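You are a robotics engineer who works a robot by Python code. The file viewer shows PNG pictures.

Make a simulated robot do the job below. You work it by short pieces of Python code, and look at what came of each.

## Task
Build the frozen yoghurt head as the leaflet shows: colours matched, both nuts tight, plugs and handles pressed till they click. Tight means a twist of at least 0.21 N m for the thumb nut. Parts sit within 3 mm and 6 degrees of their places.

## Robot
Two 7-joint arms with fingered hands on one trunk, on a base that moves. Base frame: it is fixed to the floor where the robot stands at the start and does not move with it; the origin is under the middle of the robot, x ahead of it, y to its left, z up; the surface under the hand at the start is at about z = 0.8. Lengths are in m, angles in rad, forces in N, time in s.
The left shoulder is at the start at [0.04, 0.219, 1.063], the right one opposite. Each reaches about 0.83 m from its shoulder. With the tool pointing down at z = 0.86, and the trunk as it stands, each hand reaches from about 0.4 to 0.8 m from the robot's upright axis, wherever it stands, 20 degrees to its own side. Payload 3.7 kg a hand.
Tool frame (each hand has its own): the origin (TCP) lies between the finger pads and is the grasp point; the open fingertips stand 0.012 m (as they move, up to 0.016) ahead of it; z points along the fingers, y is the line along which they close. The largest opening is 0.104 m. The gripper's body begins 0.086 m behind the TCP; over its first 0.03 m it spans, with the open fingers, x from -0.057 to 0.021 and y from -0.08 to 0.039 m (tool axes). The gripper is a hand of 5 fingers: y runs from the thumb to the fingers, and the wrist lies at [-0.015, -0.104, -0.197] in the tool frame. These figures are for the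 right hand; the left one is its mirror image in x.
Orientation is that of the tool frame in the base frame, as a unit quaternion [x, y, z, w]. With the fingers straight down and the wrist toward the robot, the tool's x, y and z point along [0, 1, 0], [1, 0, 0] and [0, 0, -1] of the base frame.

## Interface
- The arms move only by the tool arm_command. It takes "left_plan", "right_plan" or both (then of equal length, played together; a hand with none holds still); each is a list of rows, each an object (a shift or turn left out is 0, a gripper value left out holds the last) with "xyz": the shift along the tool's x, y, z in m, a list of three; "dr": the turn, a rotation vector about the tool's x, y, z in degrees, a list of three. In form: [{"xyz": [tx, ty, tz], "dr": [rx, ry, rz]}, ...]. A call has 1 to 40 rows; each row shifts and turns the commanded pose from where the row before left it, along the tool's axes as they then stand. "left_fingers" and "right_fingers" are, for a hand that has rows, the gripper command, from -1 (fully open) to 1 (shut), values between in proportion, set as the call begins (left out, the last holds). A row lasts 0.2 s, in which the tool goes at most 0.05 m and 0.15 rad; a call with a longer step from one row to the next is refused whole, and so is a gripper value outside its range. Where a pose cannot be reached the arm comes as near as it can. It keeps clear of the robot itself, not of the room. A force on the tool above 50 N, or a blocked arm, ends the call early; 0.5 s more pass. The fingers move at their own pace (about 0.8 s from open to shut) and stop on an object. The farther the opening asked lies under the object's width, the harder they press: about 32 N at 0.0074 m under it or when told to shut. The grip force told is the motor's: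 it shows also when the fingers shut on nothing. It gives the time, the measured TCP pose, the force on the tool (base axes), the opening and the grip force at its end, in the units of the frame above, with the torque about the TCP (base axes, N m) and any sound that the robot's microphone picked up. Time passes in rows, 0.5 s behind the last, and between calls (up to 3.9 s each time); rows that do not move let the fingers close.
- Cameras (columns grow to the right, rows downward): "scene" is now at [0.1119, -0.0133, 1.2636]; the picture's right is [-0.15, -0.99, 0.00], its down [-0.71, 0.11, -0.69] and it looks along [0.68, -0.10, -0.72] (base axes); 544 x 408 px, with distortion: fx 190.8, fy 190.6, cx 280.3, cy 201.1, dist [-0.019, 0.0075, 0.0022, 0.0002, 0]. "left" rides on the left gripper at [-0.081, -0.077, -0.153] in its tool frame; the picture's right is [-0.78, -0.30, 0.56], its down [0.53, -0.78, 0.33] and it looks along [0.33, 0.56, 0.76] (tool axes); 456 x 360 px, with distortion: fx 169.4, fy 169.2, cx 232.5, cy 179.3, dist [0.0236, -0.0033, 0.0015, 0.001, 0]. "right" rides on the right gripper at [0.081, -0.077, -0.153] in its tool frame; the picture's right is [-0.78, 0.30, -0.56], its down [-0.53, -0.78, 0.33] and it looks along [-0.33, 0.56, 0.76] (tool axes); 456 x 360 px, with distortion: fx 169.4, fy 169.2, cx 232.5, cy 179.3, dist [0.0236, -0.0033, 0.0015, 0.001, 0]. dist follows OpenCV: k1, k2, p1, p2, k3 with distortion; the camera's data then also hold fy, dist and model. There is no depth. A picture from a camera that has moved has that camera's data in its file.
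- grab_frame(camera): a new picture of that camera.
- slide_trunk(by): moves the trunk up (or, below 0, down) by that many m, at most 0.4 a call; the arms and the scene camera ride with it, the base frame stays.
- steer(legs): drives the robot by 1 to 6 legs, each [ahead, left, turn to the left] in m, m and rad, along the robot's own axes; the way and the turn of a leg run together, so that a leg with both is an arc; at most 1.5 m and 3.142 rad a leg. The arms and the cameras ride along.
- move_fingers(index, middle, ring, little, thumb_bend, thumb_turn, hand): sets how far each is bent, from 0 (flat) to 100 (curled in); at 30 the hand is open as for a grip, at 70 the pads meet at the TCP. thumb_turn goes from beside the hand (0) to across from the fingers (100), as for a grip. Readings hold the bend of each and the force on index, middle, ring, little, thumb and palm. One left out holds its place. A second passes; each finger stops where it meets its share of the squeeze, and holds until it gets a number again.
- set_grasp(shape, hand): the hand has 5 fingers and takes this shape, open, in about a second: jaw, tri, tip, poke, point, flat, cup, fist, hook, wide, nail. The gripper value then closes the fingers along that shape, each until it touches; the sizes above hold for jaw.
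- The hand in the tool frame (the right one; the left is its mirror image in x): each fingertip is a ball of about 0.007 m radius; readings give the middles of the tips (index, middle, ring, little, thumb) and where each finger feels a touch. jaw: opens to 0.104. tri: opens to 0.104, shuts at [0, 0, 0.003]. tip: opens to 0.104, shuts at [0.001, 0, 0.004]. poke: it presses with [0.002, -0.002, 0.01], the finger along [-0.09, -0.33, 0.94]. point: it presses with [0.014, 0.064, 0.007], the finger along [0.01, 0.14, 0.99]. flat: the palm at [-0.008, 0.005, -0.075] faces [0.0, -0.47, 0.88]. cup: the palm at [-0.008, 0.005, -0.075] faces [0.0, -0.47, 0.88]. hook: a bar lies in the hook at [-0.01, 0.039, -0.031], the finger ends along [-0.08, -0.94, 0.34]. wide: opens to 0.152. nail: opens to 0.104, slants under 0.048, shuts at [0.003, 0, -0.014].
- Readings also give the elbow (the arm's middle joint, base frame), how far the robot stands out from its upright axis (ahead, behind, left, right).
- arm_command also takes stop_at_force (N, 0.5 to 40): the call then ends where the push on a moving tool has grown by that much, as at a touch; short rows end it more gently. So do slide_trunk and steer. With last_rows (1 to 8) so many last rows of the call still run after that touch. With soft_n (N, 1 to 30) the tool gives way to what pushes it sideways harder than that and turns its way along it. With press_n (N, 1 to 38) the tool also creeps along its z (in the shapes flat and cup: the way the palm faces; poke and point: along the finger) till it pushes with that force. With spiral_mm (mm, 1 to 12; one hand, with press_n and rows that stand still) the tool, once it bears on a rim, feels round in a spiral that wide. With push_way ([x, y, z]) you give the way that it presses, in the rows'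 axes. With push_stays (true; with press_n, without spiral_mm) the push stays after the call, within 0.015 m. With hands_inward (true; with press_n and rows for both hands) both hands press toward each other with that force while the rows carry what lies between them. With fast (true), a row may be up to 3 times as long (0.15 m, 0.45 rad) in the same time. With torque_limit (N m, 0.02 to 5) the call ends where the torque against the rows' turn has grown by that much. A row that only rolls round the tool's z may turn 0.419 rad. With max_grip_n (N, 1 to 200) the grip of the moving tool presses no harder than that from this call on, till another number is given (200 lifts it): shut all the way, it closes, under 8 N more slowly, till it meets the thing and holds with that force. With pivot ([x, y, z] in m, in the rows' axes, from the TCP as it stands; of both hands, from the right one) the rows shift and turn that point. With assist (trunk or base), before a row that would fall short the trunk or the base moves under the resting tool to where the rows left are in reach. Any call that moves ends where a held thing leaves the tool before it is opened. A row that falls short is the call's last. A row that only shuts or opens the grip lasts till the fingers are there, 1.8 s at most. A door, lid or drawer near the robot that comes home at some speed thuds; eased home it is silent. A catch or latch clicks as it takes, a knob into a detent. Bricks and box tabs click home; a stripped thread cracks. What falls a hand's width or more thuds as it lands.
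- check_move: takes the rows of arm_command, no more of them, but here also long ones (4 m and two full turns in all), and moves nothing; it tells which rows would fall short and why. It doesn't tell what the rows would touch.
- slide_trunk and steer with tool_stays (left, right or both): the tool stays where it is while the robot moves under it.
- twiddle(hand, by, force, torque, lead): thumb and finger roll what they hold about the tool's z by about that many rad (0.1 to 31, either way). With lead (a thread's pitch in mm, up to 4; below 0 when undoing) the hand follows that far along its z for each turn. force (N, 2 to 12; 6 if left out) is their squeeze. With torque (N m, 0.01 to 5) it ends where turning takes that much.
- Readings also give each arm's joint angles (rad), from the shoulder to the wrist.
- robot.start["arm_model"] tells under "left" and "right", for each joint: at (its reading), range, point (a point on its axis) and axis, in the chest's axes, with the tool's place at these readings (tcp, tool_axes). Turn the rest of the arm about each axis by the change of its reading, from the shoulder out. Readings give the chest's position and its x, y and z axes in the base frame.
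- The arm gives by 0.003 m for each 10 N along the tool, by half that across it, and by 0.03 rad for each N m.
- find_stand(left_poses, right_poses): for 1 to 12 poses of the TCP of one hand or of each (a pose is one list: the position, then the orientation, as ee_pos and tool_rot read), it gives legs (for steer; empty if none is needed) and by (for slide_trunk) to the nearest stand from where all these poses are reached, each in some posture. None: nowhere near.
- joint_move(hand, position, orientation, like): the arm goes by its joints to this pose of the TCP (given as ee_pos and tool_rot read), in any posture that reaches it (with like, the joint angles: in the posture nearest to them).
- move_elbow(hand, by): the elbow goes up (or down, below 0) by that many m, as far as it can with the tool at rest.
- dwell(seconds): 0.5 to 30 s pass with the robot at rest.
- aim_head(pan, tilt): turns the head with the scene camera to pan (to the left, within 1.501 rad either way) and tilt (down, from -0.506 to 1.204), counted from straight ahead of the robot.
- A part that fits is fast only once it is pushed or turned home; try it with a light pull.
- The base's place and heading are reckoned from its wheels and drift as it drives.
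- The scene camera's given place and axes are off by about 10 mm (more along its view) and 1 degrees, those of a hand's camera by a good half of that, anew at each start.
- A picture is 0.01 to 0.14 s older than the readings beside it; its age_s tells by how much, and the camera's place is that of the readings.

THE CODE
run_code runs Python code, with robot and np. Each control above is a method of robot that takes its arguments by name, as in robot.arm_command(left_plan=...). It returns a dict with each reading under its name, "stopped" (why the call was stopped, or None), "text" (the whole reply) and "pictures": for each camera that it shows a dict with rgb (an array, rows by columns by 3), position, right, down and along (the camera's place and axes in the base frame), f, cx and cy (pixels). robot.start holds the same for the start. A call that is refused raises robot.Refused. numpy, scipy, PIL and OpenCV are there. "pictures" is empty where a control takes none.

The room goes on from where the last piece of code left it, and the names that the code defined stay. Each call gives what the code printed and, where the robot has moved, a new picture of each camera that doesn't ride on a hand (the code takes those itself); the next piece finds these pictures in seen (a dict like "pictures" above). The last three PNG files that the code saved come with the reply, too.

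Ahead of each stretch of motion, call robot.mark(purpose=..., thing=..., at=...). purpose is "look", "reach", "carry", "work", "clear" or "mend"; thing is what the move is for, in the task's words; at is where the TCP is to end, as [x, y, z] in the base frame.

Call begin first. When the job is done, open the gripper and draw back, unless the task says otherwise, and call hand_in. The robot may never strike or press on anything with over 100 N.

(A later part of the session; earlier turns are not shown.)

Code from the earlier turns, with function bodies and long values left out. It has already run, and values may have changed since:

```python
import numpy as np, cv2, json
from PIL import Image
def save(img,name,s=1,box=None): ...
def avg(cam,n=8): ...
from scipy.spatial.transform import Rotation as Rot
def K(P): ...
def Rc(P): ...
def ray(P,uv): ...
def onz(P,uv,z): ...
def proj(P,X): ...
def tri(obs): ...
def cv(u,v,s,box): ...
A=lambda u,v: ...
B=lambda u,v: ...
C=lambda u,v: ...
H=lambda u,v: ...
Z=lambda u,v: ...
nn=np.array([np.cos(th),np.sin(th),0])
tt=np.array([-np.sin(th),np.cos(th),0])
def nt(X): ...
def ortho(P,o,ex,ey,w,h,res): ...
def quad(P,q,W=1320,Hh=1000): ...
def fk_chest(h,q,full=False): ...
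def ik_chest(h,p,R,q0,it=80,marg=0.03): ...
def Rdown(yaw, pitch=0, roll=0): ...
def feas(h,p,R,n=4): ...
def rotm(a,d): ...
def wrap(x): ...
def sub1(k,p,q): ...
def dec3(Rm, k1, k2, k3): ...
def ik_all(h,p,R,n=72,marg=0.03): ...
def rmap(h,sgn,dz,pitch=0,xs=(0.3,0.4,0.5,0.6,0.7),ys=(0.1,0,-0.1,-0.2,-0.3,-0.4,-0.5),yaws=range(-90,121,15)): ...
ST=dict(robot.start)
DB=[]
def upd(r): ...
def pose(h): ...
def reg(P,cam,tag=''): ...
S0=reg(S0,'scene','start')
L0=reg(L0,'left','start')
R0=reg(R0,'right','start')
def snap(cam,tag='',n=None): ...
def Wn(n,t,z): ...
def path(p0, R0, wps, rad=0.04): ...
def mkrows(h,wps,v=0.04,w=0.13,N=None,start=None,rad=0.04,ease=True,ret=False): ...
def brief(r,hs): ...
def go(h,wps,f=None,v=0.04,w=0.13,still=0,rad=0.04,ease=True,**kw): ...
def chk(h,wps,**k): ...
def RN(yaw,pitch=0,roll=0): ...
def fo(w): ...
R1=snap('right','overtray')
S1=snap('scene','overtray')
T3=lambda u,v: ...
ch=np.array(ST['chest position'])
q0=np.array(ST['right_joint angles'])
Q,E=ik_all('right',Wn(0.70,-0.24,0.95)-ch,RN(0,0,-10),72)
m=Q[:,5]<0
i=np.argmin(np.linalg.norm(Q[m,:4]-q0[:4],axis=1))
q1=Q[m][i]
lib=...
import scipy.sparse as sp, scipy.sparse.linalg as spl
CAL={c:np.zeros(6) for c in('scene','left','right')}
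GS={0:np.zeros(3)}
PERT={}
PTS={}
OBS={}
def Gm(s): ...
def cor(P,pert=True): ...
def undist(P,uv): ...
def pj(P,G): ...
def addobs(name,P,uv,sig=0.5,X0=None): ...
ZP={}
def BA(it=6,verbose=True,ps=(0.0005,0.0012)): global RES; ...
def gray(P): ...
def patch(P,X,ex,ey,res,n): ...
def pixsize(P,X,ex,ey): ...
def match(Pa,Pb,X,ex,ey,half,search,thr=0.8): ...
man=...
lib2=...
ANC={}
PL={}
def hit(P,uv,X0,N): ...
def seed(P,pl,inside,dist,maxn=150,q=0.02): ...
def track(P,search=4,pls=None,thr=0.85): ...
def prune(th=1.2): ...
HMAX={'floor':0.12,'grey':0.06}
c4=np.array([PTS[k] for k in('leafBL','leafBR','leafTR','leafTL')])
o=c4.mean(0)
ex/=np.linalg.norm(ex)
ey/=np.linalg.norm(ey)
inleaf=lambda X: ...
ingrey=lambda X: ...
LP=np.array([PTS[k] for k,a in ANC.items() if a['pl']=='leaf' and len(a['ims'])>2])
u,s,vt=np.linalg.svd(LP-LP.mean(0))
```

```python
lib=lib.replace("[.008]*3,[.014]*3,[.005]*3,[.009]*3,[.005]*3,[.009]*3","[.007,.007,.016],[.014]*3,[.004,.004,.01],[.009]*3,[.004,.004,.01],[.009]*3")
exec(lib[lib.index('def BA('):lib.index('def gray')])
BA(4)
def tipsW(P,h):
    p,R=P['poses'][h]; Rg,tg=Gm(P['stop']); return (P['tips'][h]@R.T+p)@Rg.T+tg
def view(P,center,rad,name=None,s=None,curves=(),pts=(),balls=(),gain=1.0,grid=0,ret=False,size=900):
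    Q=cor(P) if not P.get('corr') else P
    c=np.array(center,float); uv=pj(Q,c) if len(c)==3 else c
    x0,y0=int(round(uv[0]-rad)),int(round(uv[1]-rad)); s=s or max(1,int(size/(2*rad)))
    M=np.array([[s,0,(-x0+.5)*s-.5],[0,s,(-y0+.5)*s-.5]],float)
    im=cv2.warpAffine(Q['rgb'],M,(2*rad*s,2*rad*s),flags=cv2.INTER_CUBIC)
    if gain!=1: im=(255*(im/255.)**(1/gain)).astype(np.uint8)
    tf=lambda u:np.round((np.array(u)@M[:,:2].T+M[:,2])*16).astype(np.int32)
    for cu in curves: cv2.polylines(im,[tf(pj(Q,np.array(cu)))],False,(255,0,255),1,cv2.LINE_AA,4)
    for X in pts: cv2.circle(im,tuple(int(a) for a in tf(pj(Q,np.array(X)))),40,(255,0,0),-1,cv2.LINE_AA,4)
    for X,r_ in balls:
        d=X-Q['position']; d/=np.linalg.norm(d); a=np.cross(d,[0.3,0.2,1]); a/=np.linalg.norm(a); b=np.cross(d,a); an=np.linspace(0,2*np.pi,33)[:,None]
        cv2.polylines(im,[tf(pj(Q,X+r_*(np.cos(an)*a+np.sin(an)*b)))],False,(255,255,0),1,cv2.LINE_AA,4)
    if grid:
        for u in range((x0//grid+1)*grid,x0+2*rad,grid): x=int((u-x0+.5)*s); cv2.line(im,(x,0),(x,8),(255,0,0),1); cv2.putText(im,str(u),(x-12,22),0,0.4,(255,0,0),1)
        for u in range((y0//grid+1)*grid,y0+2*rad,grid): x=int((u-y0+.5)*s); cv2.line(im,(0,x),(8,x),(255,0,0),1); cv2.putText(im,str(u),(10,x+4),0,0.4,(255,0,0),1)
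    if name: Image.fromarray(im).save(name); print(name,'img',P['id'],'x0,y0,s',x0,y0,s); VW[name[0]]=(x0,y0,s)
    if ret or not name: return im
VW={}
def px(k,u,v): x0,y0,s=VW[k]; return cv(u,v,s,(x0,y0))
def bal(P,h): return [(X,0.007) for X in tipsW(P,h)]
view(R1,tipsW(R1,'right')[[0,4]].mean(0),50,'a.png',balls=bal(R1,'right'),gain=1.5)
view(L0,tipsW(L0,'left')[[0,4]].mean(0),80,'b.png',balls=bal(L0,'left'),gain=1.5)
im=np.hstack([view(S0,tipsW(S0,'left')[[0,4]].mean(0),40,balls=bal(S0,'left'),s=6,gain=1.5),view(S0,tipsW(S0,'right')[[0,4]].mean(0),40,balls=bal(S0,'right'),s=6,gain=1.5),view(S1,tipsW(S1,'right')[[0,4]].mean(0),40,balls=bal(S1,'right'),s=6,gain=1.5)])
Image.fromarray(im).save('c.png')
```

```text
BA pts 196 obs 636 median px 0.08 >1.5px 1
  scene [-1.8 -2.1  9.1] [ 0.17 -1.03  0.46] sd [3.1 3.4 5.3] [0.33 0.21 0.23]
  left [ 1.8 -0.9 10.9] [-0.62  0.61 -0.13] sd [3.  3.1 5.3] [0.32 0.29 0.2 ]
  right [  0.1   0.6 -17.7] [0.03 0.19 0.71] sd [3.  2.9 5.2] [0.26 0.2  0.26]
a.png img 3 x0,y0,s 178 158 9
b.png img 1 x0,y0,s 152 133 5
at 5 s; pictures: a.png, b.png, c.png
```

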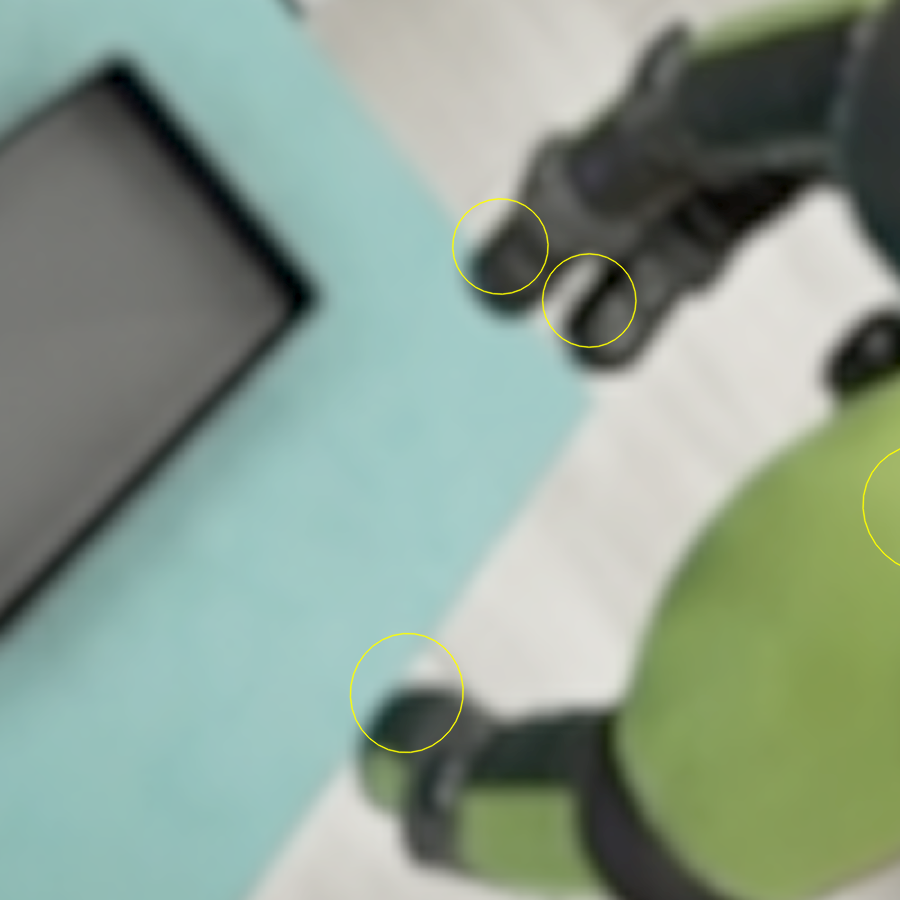

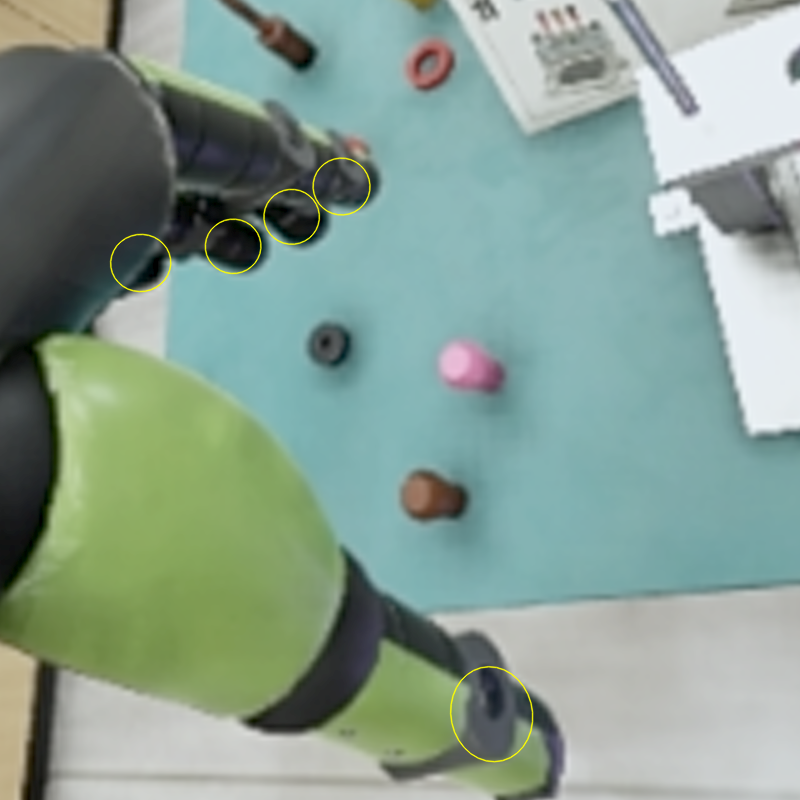

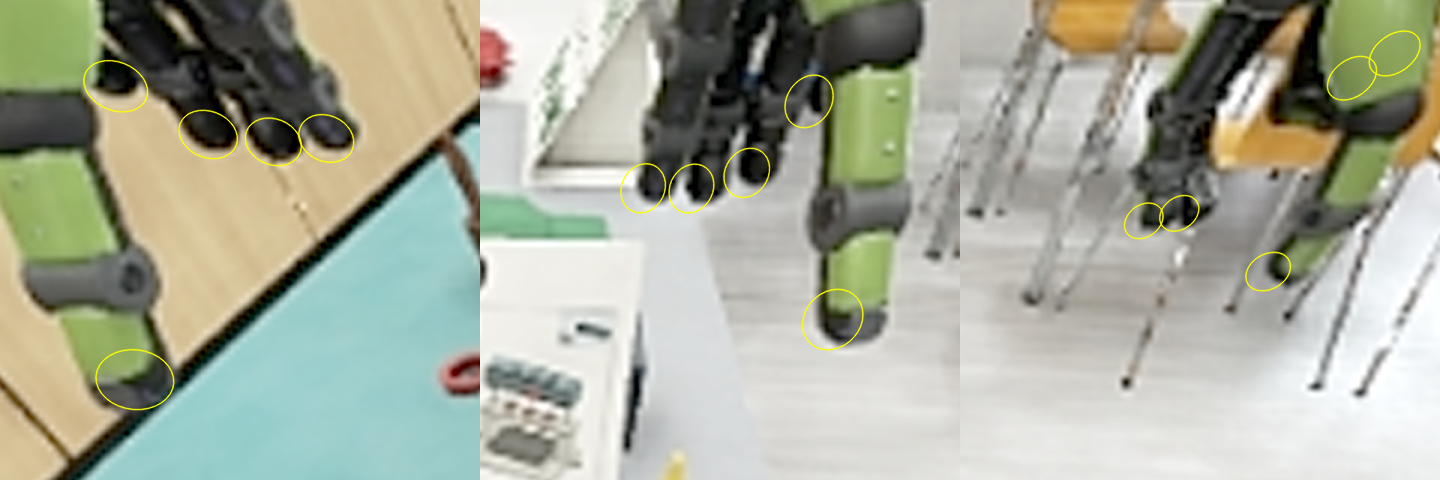

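```python
XP={}
lib=lib.replace("names=[n_ for n_ in cnt if len(cnt[n_])>=2]","names=[n_ for n_ in cnt if len(cnt[n_])>=2 or n_ in XP]")
lib=lib.replace("        Hs=(J.T@J","        for n_,(x0,s_) in XP.items():\n            if n_ in ni: j=oX+3*ni[n_]; pw[j:j+3]=1/s_; cur[j:j+3]=X[ni[n_]]-x0\n        Hs=(J.T@J")
lib=lib.replace("[.007,.007,.016],[.014]*3,[.004,.004,.01],[.009]*3,[.004,.004,.01],[.009]*3","[.008,.008,.02],[.016]*3,[.005,.005,.014],[.01]*3,[.005,.005,.014],[.01]*3")
exec(lib[lib.index('def BA('):lib.index('def gray')])
def tipobs(P,h,i,uv,s=0.0015):
    nm='tip_%d_%s_%d'%(P['id'],h,i); X=tipsW(P,h)[i]; XP[nm]=(X,s); addobs(nm,P,uv,0.7,X)
tipobs(R1,'right',0,px('a',513,272));tipobs(R1,'right',1,px('a',605,327));tipobs(R1,'right',4,px('a',420,750),0.003)
tipobs(L0,'left',0,px('b',352,183));tipobs(L0,'left',1,px('b',302,220));tipobs(L0,'left',2,px('b',243,246));tipobs(L0,'left',4,px('b',522,760),0.003)
BA(6)
for k in XP: print(k,(PTS[k]-XP[k][0])*1000,RES[[q for q in RES if q[0]==k][0]])
for n_ in ['trNL','trNR','trFL','trFR','h1','h2','h3','sLb','sRb','bar1','bar5','plFL','plFR']: print(n_,nt(PTS[n_]))
w=[(Wn(0.685,-0.22,0.89),RN(0,5,-12))]
chk('right',w+[(Wn(0.69,-0.216,0.815),RN(0,5,-12)),(Wn(0.68,-0.22,0.92),RN(0,5,-12)),(Wn(0.45,-0.15,0.93),RN(40,5,-12)),(Wn(0.36,0.07,0.88),RN(90,5,-12)),(Wn(0.36,0.08,0.82),RN(90,5,-12)),(Wn(0.42,0.08,0.82),RN(90,5,-12))])
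```

```text
BA pts 203 obs 643 median px 0.08 >1.5px 1
  scene [-5.4 -2.7 12.9] [ 0.22 -1.07  0.52] sd [2.1 2.9 2.1] [0.33 0.2  0.17]
  left [-1.  -1.2 16. ] [-0.55  0.57 -0.1 ] sd [1.4 1.5 2.5] [0.33 0.27 0.14]
  right [ -2.1  -3.2 -14.8] [0.08 0.18 0.78] sd [1.4 1.6 2.2] [0.25 0.19 0.21]
tip_3_right_0 [ 0.1048  0.3179 -0.1041] [0.0753 0.0664]
tip_3_right_1 [0.0939 0.0803 0.0152] [0.0059 0.0356]
tip_3_right_4 [-1.8428 -0.4618 -0.2999] [ 0.0251 -0.1066]
tip_1_left_0 [ 0.6421 -0.4121  0.3446] [0.0165 0.2287]
tip_1_left_1 [-0.2441 -0.0041 -0.2098] [-0.0522 -0.0701]
tip_1_left_2 [ 0.3435 -0.5235 -0.0793] [-0.0982  0.1466]
tip_1_left_4 [-3.7065 -0.0074 -0.0837] [-0.0532 -0.1337]
trNL [ 0.6916 -0.1606  0.8175]
trNR [ 0.6938 -0.2587  0.8308]
trFL [ 0.8485 -0.1557  0.8257]
trFR [ 0.8452 -0.2565  0.8321]
h1 [0.4985 0.2207 0.9018]
h2 [0.4986 0.1662 0.9031]
h3 [0.5006 0.111  0.9022]
sLb [0.4975 0.2745 0.9023]
sRb [0.5017 0.0584 0.8996]
bar1 [ 0.5058 -0.1092  0.8141]
bar5 [ 0.5607 -0.3168  0.8142]
plFL [0.3729 0.2972 0.805 ]
plFR [0.3791 0.0295 0.809 ]
11 every row is in reach
right fingertips at the last pose, as now bent (base frame): [[0.43, -0.022, 0.818], [0.446, -0.028, 0.823], [0.435, -0.071, 0.879], [0.444, -0.075, 0.888], [0.417, -0.086, 0.815]]
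at 5 s; pictures: scene
```

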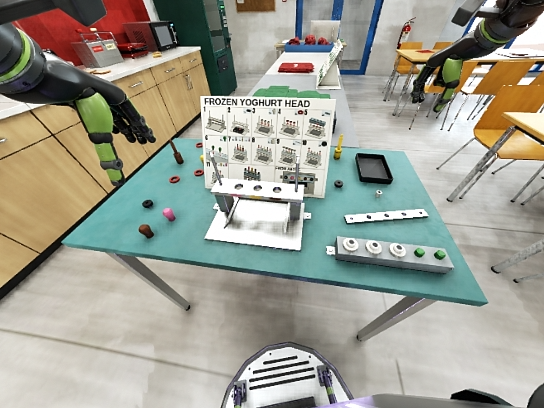

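```python
r=go('right',[(Wn(0.69,-0.21,0.875),RN(0,5,-12))],f=fo(0.04))
R2=snap('right','pretray'); S2=snap('scene','pretray')
for P in (R2,S2): print(track(P,4))
BA(6)
save(R2['rgb'],'a.png',3)
```

```text
t=6.9 stopped: None | right joints allow a turn about the tool's z of: [1.92, -0.524]
  right nt [ 0.6926 -0.2101  0.8768] F [1.2, 0.3, 0.0] M [-0.01, -0.03, 0.02] w 0.0385 gf 0.0 ff [0.0, 0.0, 0.0, 0.1, 0.0, 0.0]
   err mm [ 2.6 -0.1  1.8] deg [0.23 0.18 0.08] q [1.813, 1.005, -1.911, 1.55, -2.162, 1.133, -2.161] elb [0.2199, -0.4775, 1.1015]
1
128
BA pts 204 obs 773 median px 0.07 >1.5px 3
  scene [-5.8 -2.9 12.5] [ 0.19 -1.03  0.51] sd [2.  2.8 2.1] [0.32 0.19 0.17]
  left [-1.2 -1.2 15.9] [-0.57  0.61 -0.09] sd [1.4 1.5 2.5] [0.32 0.27 0.14]
  right [ -2.1  -3.5 -15.2] [0.02 0.19 0.76] sd [1.3 1.5 2.2] [0.25 0.19 0.21]
at 7 s; pictures: scene, a.png
```

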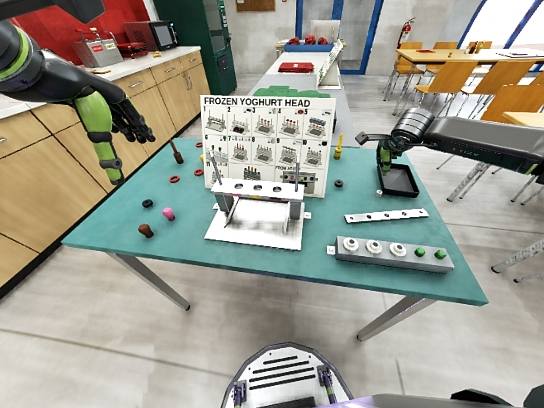

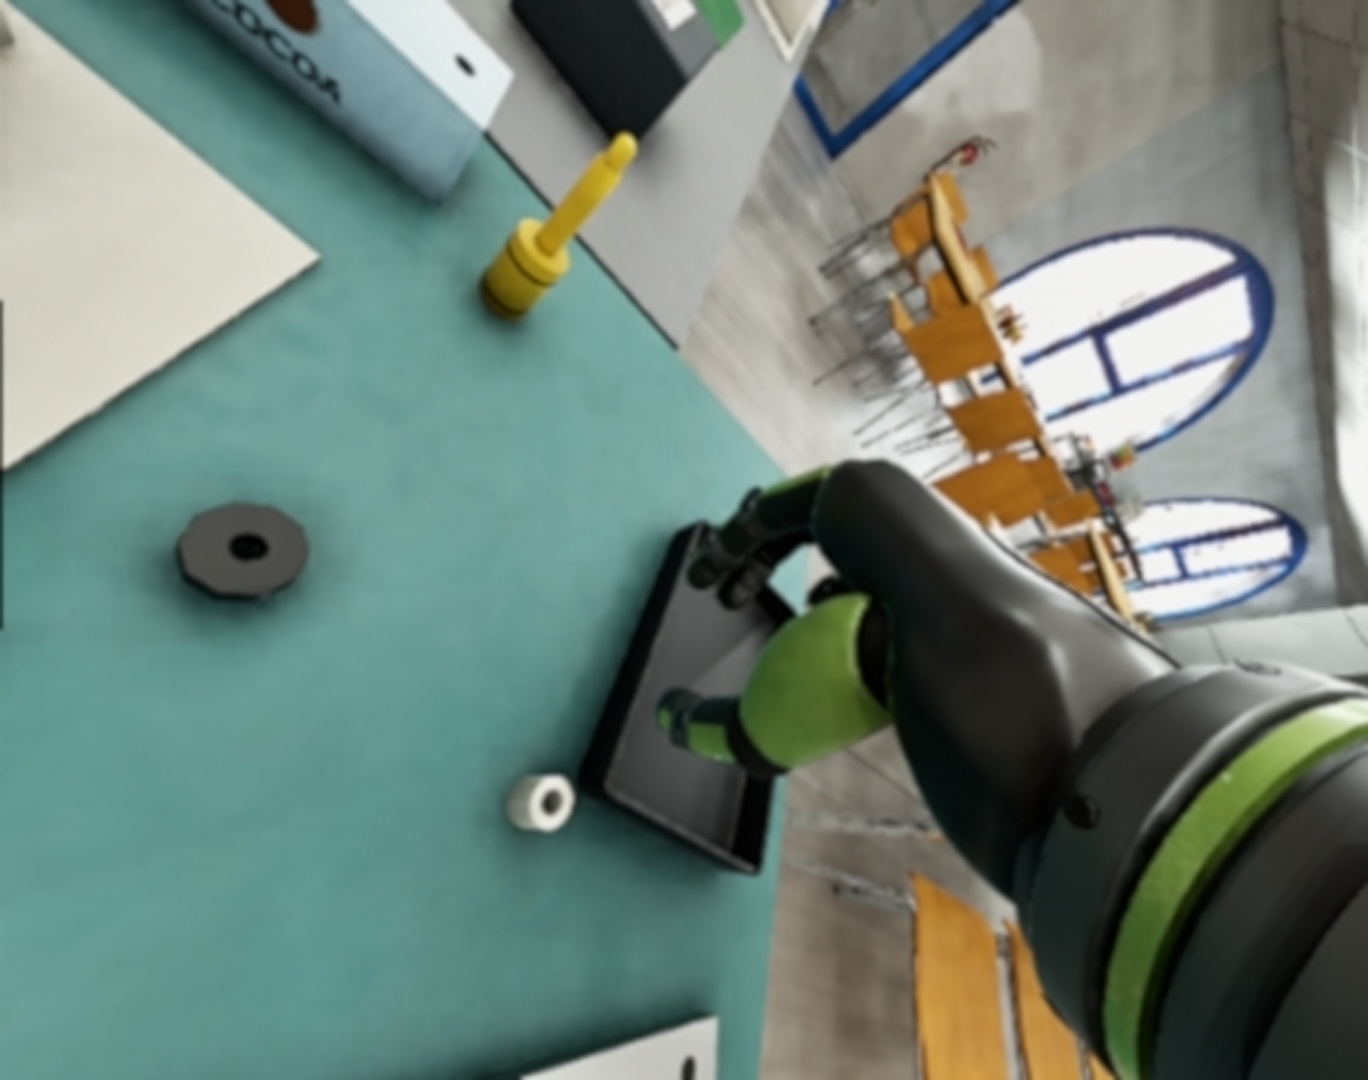

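```python
for n_,uv in dict(nutR=(249,546),spR=(551,803),yPt=(626,140),trNL=(602,790),trNR=(760,873),trFL=(700,520),bar5=(689,1070),foot=(323,258),bst=(465,65),bBR=(514,73),gFR=(679,350),door=(832,157),ext=(968,153),bFRb=(441,204)).items(): addobs(n_,R2,T3(*uv),0.6)
for n_,uv in dict(foot=(405,416),bst=(505,333),bBR=(535,335),gFR=(636,478),door=(987,324),ext=(1136,328),bFRb=(484,386)).items(): addobs(n_,R1,T3(*uv),0.6)
addobs('gFR',S0,B(418,133),0.8); addobs('ext',R0,H(785,207),0.8); addobs('door',R0,H(678,210),0.8)
del OBS[('trNL',S0['id'])]
BA(8)
for n_ in ['nutR','spR','yPt','trNL','trNR','trFL','trFR','bar1','bar5','foot','bst','bBR','bFRb','gFR','door','ext','h1','h3','plFL','plFR']: print(n_,nt(PTS[n_]),[float(np.round(np.linalg.norm(v),1)) for k,v in RES.items() if k[0]==n_])
view(S2,pose('right')[0]+[0,0,0.07],60,'a.png',balls=bal(S2,'right'),gain=1.4)
view(R2,(230,250),60,'b.png',balls=bal(R2,'right'),gain=1.6)
```

```text
BA pts 211 obs 796 median px 0.07 >1.5px 6
  scene [-5.5 -2.6 12.7] [ 0.14 -1.05  0.51] sd [1.9 2.4 1.8] [0.25 0.16 0.15]
  left [-1.2 -1.3 16.6] [-0.62  0.61 -0.08] sd [1.2 1.4 2.4] [0.29 0.22 0.14]
  right [ -2.1  -3.2 -14.4] [0.01 0.23 0.77] sd [1.3 1.2 1.7] [0.17 0.16 0.17]
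nutR [ 0.6612 -0.0771  0.8129] [0.1, 0.7, 0.5, 0.2]
spR [ 0.6286 -0.207   0.8171] [0.2, 0.1, 0.4, 0.0]
yPt [ 0.8384 -0.0762  0.9076] [0.7, 0.4, 0.2]
trNL [ 0.6693 -0.1643  0.8907] [0.1, 57.1]
trNR [ 0.6947 -0.2601  0.829 ] [0.4, 0.4, 60.8]
trFL [ 0.8505 -0.1569  0.8231] [0.3, 0.1, 51.8]
trFR [ 0.8474 -0.2582  0.8296] [0.2, 0.2]
bar1 [ 0.5062 -0.1099  0.8123] [0.1, 0.2, 0.3]
bar5 [ 0.5621 -0.3194  0.8094] [0.7, 0.7, 0.2]
foot [ 0.7774 -0.0242  0.8035] [0.1, 0.3]
bst [ 0.8819 -0.007   0.8491] [0.0, 0.0]
bBR [ 0.9062 -0.0186  0.853 ] [0.1, 0.4]
bFRb [ 0.8588 -0.0298  0.801 ] [0.2, 1.3]
gFR [ 0.9444 -0.1835  0.7977] [0.2, 0.1, 0.6]
door [ 6.3405 -1.106  -0.0193] [0.5, 0.3, 0.3]
ext [ 6.1415 -1.7345  0.8816] [0.2, 0.2, 1.6]
h1 [0.499  0.221  0.9001] [0.1, 0.4, 0.3]
h3 [0.5011 0.111  0.9006] [0.2, 0.2, 0.1]
plFL [0.3729 0.2977 0.8032] [0.2, 0.2]
plFR [0.3792 0.0292 0.8071] [0.2, 0.1]
a.png img 6 x0,y0,s 331 87 7
b.png img 5 x0,y0,s 170 190 7
at 7 s; pictures: a.png, b.png
```

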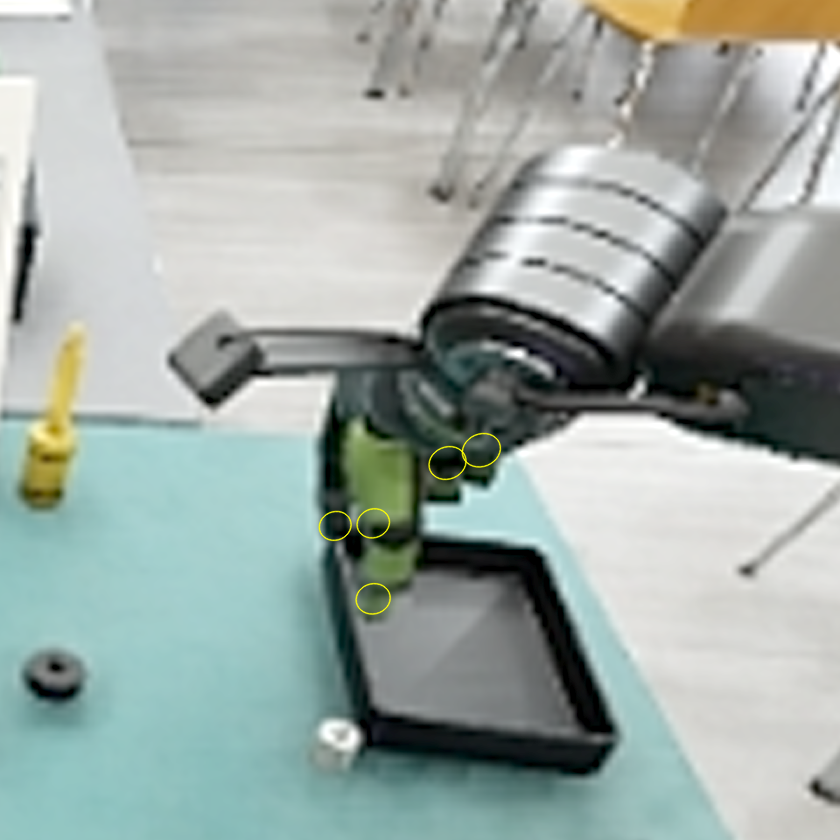

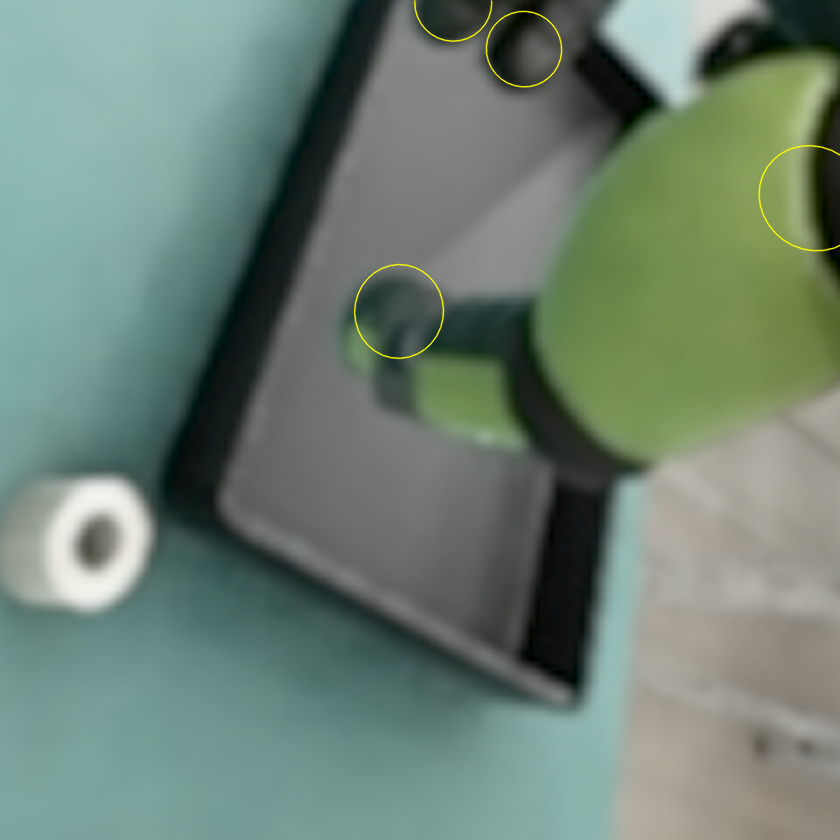

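```python
for n_ in ['trNL','trNR','trFL']: del OBS[(n_,R2['id'])]
BA(4,False)
R2b=snap('right'); S2b=snap('scene')
print(np.abs(S2b['rgb'].astype(int)-S2['rgb']).max(), np.abs(R2b['rgb'].astype(int)-R2['rgb']).mean())
cS,cR=cor(S2),cor(R2)
for nm,a,b in [('NLtop',px('a',367,716),px('b',226,512)),('NRtop',px('a',616,738),px('b',580,703)),('NLbot',px('a',366,744),px('b',168,497))]:
    X,e=tri([(cS,a),(cR,b)]); print(nm,nt(X),e)
print(nt(onz(cR,T3(700,520),0.823)),nt(onz(cS,px('a',540,548),0.823)))
d=np.abs(S2['rgb'].astype(int)-S1['rgb']).max(2); save(np.clip(d*3,0,255).astype(np.uint8),'c.png',2)
```

```text
4 1.7368969298245613
NLtop [ 0.639  -0.2222  0.8241] [array([ 0.7, -0.3]), array([-1.9, -0.3])]
NRtop [ 0.6359 -0.3279  0.826 ] [array([-0.2,  0.2]), array([ 0.5, -0. ])]
NLbot [ 0.6428 -0.2278  0.8013] [array([-0.1,  0. ]), array([0.1, 0. ])]
[ 0.7944 -0.2314  0.823 ] [ 0.7943 -0.3396  0.823 ]
at 7 s; pictures: c.png
```

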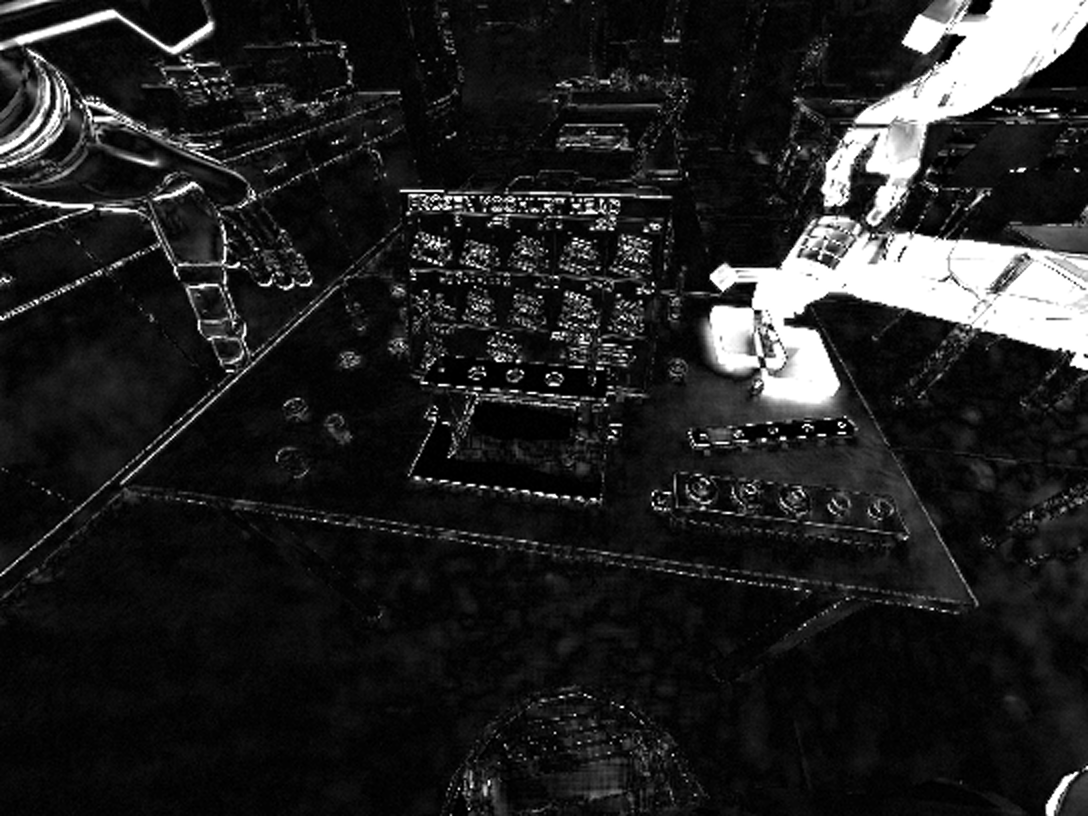

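```python
Rg_=RN(-2.5,10,-12); pg=Wn(0.640,-0.275,0.818)
chk('right',[(pg,Rg_),(Wn(0.63,-0.27,0.92),Rg_),(Wn(0.45,-0.15,0.93),RN(40,10,-12)),(Wn(0.36,0.07,0.88),RN(91,10,-12)),(Wn(0.36,0.085,0.825),RN(91,10,-12)),(Wn(0.42,0.085,0.825),RN(91,10,-12))])
robot.mark(purpose='reach',thing='drip tray',at=list(pg))
r=go('right',[(pg+[0,0,0.045],Rg_,0.025),(pg+[0,0,0.002],Rg_)],v=0.02)
R3=snap('right','attray'); S3=snap('scene','attray')
view(S3,pose('right')[0]+[0,0,0.03],45,'a.png',balls=bal(S3,'right'),gain=1.4)
view(R3,(230,220),90,'b.png',balls=bal(R3,'right'),gain=1.6)
```

```text
10 right hand would fall short: row 6, 7, 8 (row 6: joint 4 at its end (1 is at the shoulder); short by 0.052 m and 0.192 rad; another posture of the arm reaches the last pose; with assist the robot looks for a place from which the rows are in reach)
right fingertips at the last pose, as now bent (base frame): [[0.428, -0.021, 0.822], [0.444, -0.026, 0.825], [0.434, -0.069, 0.879], [0.442, -0.075, 0.888], [0.419, -0.075, 0.815]]
t=9.0 stopped: None | right joints allow a turn about the tool's z of: [5.411, -0.698]
  right nt [ 0.6404 -0.2769  0.8196] F [-0.3, -0.4, -0.3] M [0.03, -0.04, 0.02] w 0.0385 gf 0.1 ff [0.0, 0.0, 0.1, 0.0, 0.2, 0.1]
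   err mm [ 0.4 -1.9 -0.4] deg [-0.22 -0.21 -0.25] q [1.77, 1.269, -2.028, 1.833, -2.477, 1.068, -1.922] elb [0.1504, -0.5156, 1.073]
a.png img 10 x0,y0,s 360 139 10
b.png img 9 x0,y0,s 140 130 5
at 9 s; pictures: scene, a.png, b.png
```

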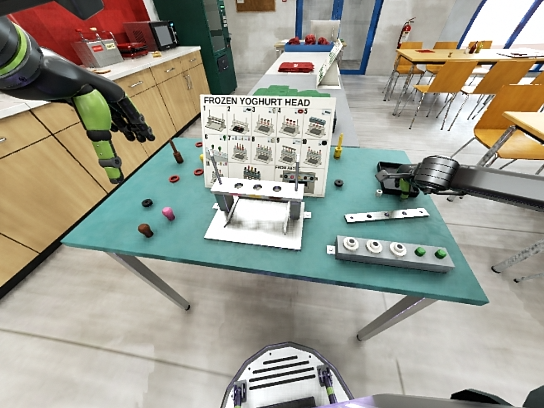

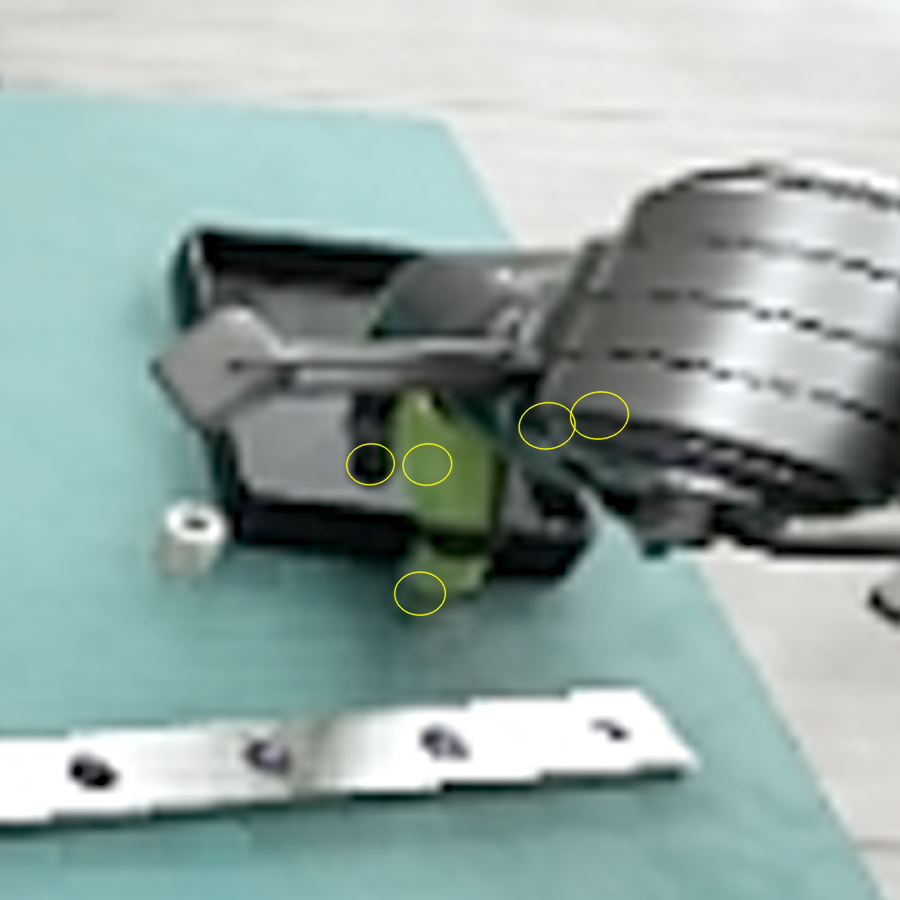

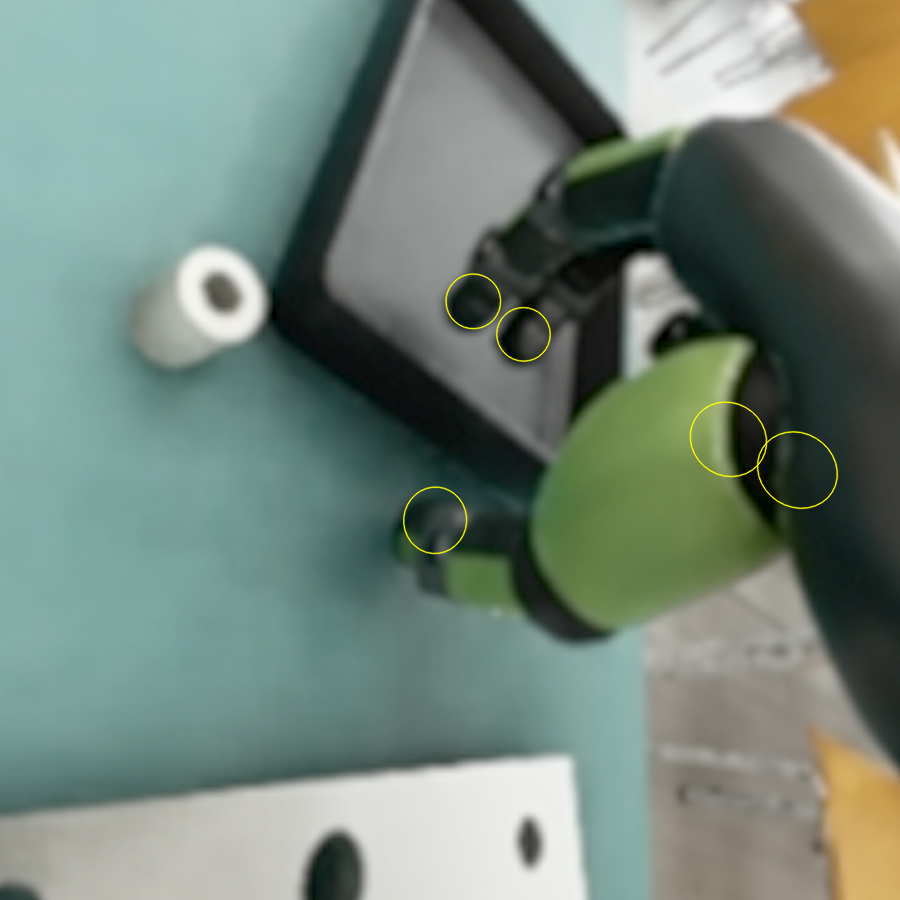

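```python
r=go('right',[(pg,Rg_)],f=1.0,still=4,max_grip_n=30)
print(r['right_fingertips'],r['right_bend'])
carry=[(Wn(0.635,-0.28,0.90),Rg_),(Wn(0.51,-0.26,0.91),RN(40,10,-12)),(Wn(0.42,-0.17,0.90),RN(78,10,-12)),(Wn(0.395,-0.07,0.885),RN(90,10,-12)),(Wn(0.385,0.085,0.87),RN(91,10,-12)),(Wn(0.385,0.085,0.825),RN(91,10,-12)),(Wn(0.42,0.085,0.825),RN(91,10,-12))]
r=robot.check_move(right_plan=mkrows('right',carry,v=0.04,w=0.13,ease=False)); print(r['text'])
```

```text
t=10.5 stopped: None | right joints allow a turn about the tool's z of: [5.411, -0.524]
  right nt [ 0.6389 -0.2739  0.8193] F [0.6, -0.3, -0.2] M [0.03, -0.01, 0.0] w 0.0 gf 26.4 ff [1.9, 2.3, 0.0, 0.1, 4.5, 0.0]
   err mm [-1.1  1.1  1.3] deg [-0.01  0.16  0.32] q [1.77, 1.264, -2.026, 1.826, -2.463, 1.063, -1.936] elb [0.1527, -0.5117, 1.0762]
[[0.0096, 0.006, 0.0045], [-0.007, 0.007, 0.0049], [-0.0245, -0.0067, -0.0551], [-0.0359, -0.0087, -0.062], [0.0001, -0.0085, 0.0041]] [70.0, 70.0, 95.0, 96.0, 70.0, 100.0]
right hand would fall short: row 8 (row 8: joint 7 at its end (1 is at the shoulder); short by 0.009 m and 0.052 rad; another posture of the arm reaches the last pose; with assist the robot looks for a place from which the rows are in reach)
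right fingertips at the last pose, as now bent (base frame): [[0.423, -0.04, 0.818], [0.439, -0.044, 0.821], [0.435, -0.069, 0.88], [0.444, -0.074, 0.889], [0.427, -0.056, 0.818]]
at 11 s; pictures: scene
```

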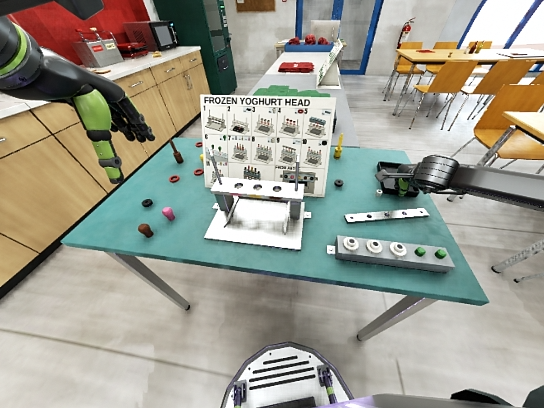

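```python
robot.mark(purpose='carry',thing='drip tray',at=list(Wn(0.42,0.085,0.825)))
r=go('right',[(Wn(0.639,-0.277,0.85),Rg_)],v=0.012)
print(r['right_fingertips'],r['right_bend'])
R4=snap('right','traylift'); S4=snap('scene','traylift')
view(S4,pose('right')[0]+[0,0,0.03],45,'a.png',balls=bal(S4,'right'),gain=1.4)
view(R4,(230,200),110,'b.png',balls=bal(R4,'right'),gain=1.6)
```

```text
t=12.4 stopped: None | right joints allow a turn about the tool's z of: [5.411, -0.524]
  right nt [ 0.6396 -0.2783  0.849 ] F [0.3, 0.9, -1.4] M [0.01, 0.04, 0.01] w 0.0 gf 30.2 ff [13.3, 15.1, 0.0, 0.0, 28.6, 0.0]
   err mm [ 0.6 -1.3 -1. ] deg [-0.03 -0.08 -0.25] q [1.822, 1.288, -1.99, 1.845, -2.405, 1.114, -2.004] elb [0.1472, -0.5201, 1.0802]
[[0.0096, 0.006, 0.0045], [-0.0089, 0.0062, 0.0038], [-0.0249, -0.0041, -0.0655], [-0.0365, -0.0061, -0.0704], [0.0, -0.0055, 0.003]] [70.0, 70.0, 100.0, 100.0, 71.0, 100.0]
a.png img 12 x0,y0,s 364 132 10
b.png img 11 x0,y0,s 120 90 4
at 12 s; pictures: scene, a.png, b.png
```

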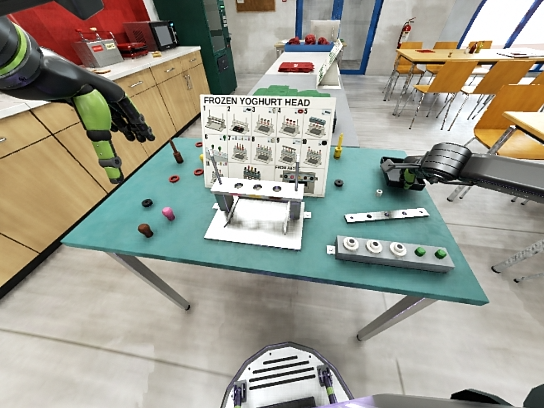

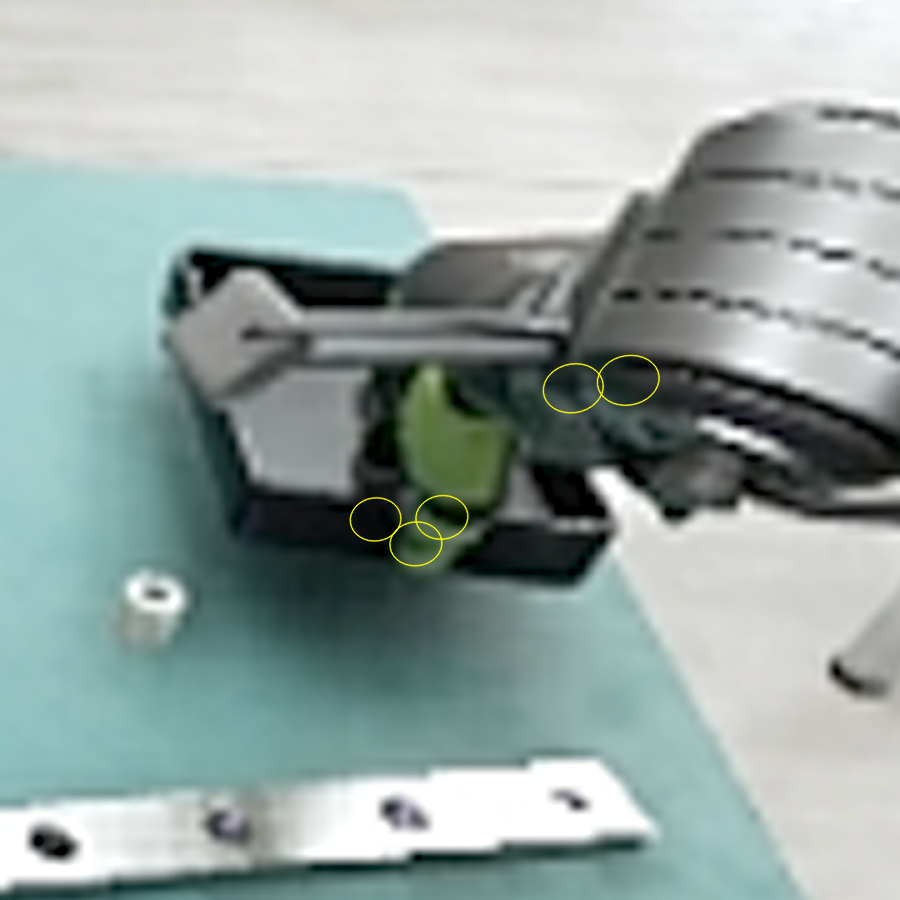

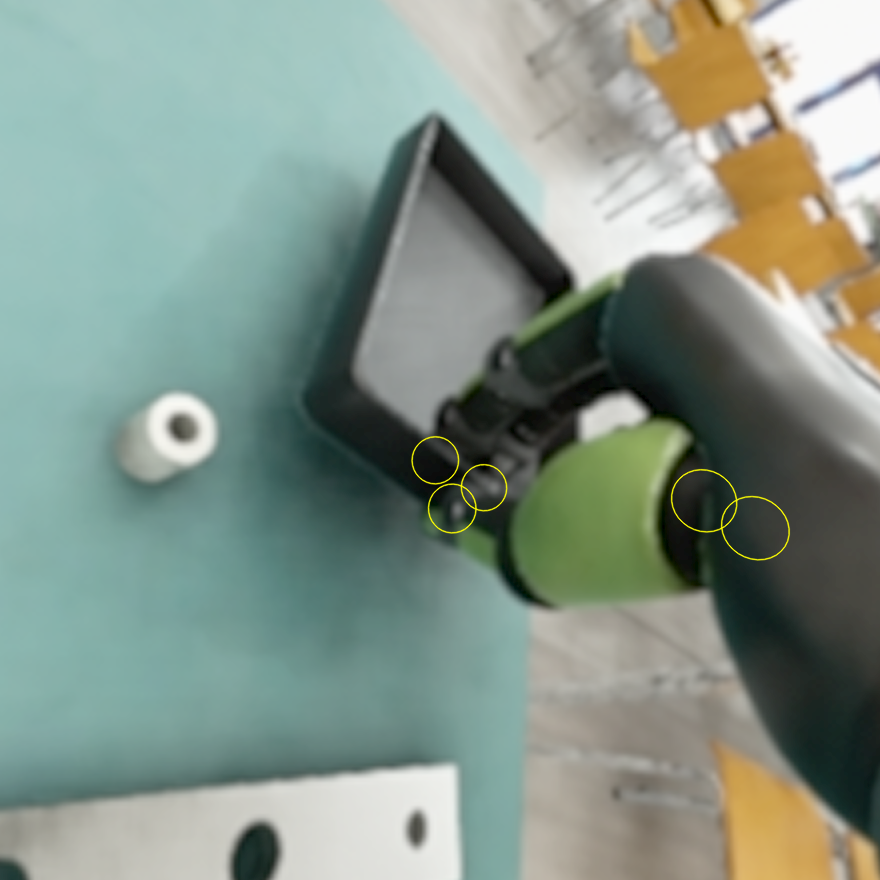

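```python
from scipy.optimize import least_squares
addobs('spR',R4,px('b',183,427),0.4); addobs('bar5',R4,px('b',416,829),0.4); addobs('bar4',R4,px('b',255,853),0.5)
addobs('spR',R3,cv(222,291,5,(140,130)),0.4); addobs('bar5',R3,cv(529,843,5,(140,130)),0.4)
addobs('spR',S4,px('a',155,593),0.4);addobs('bar5',S4,px('a',569,801),0.5);addobs('bar4',S4,px('a',403,814),0.5);addobs('bar3',S4,px('a',227,827),0.5);addobs('bar2',S4,px('a',52,843),0.5)
track(S4); BA(5)
cS,cR=cor(S4),cor(R4)
tc={'NLt':(0,.053,.023),'NRt':(0,-.053,.023),'FLt':(.156,.053,.023),'FRt':(.156,-.053,.023),'NLb':(.003,.05,0),'NRb':(.003,-.05,0)}
ob=[(cS,'NLt',px('a',246,487)),(cS,'NRt',px('a',610,528)),(cS,'FLt',px('a',188,252)),(cS,'NLb',px('a',238,534)),(cS,'NRb',px('a',574,583)),(cR,'NLt',px('b',350,376)),(cR,'FLt',px('b',436,117)),(cR,'FRt',px('b',572,278)),(cR,'NLb',px('b',305,408))]
Rn=np.array([nn,tt,[0,0,1]]).T
def f(x): R=Rn@Rot.from_rotvec(x[3:]).as_matrix(); return np.concatenate([pj(P,Wn(*x[:3])+R@np.array(tc[k]))-uv for P,k,uv in ob])
s=least_squares(f,[.64,-.277,.83,0,0,0]); print(s.x[:3],np.degrees(s.x[3:]),np.round(s.fun,1))
p,R=pose('right'); trayT=(R.T@(Wn(*s.x[:3])-p),R.T@Rn@Rot.from_rotvec(s.x[3:]).as_matrix()); print(trayT)
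for n_ in ['spR','bar1','bar5','h1','h3','plFL','plFR','sLb','sRb']: print(n_,nt(PTS[n_]))
ims=[ortho(cor(P),Wn(0.60,0.33,0.808),-tt,-nn,0.33,0.26,0.0005) for P in (S4,L0,R0)]
Image.fromarray(np.vstack([np.hstack(ims[:2]),np.hstack([ims[2],ims[2]*0])])).save('a.png')
```

```text
BA pts 210 obs 929 median px 0.08 >1.5px 4
  scene [-5.3 -1.7 13.2] [ 0.24 -1.08  0.54] sd [1.8 2.3 1.7] [0.22 0.14 0.14]
  left [-0.9 -1.2 16.9] [-0.56  0.54 -0.09] sd [1.2 1.4 2.2] [0.27 0.2  0.13]
  right [ -2.1  -2.8 -13.9] [0.09 0.24 0.81] sd [1.3 1.1 1.4] [0.13 0.15 0.16]
[ 0.641  -0.2815  0.8301] [-0.3826  3.8174 -4.0939] [ 0.6 -0.   0.4  0.5 -0.5  0.1 -0.3  0.5 -0.8 -0.   0.1 -0.  -0.6 -0.1  0.8  0.3  0.2 -0.3]
(array([ 0.0008, -0.0018,  0.0192]), array([[ 0.0267,  0.9805, -0.1945],
       [ 0.9705,  0.0212,  0.2401],
       [ 0.2396, -0.1952, -0.9511]]))
spR [ 0.6288 -0.2063  0.8188]
bar1 [ 0.5069 -0.1098  0.8115]
bar5 [ 0.5623 -0.3188  0.8091]
h1 [0.4996 0.2213 0.8997]
h3 [0.5017 0.1112 0.9001]
plFL [0.3735 0.2981 0.8026]
plFR [0.3798 0.0294 0.8063]
sLb [0.4986 0.2752 0.9002]
sRb [0.5027 0.0584 0.8975]
at 12 s; pictures: a.png
```

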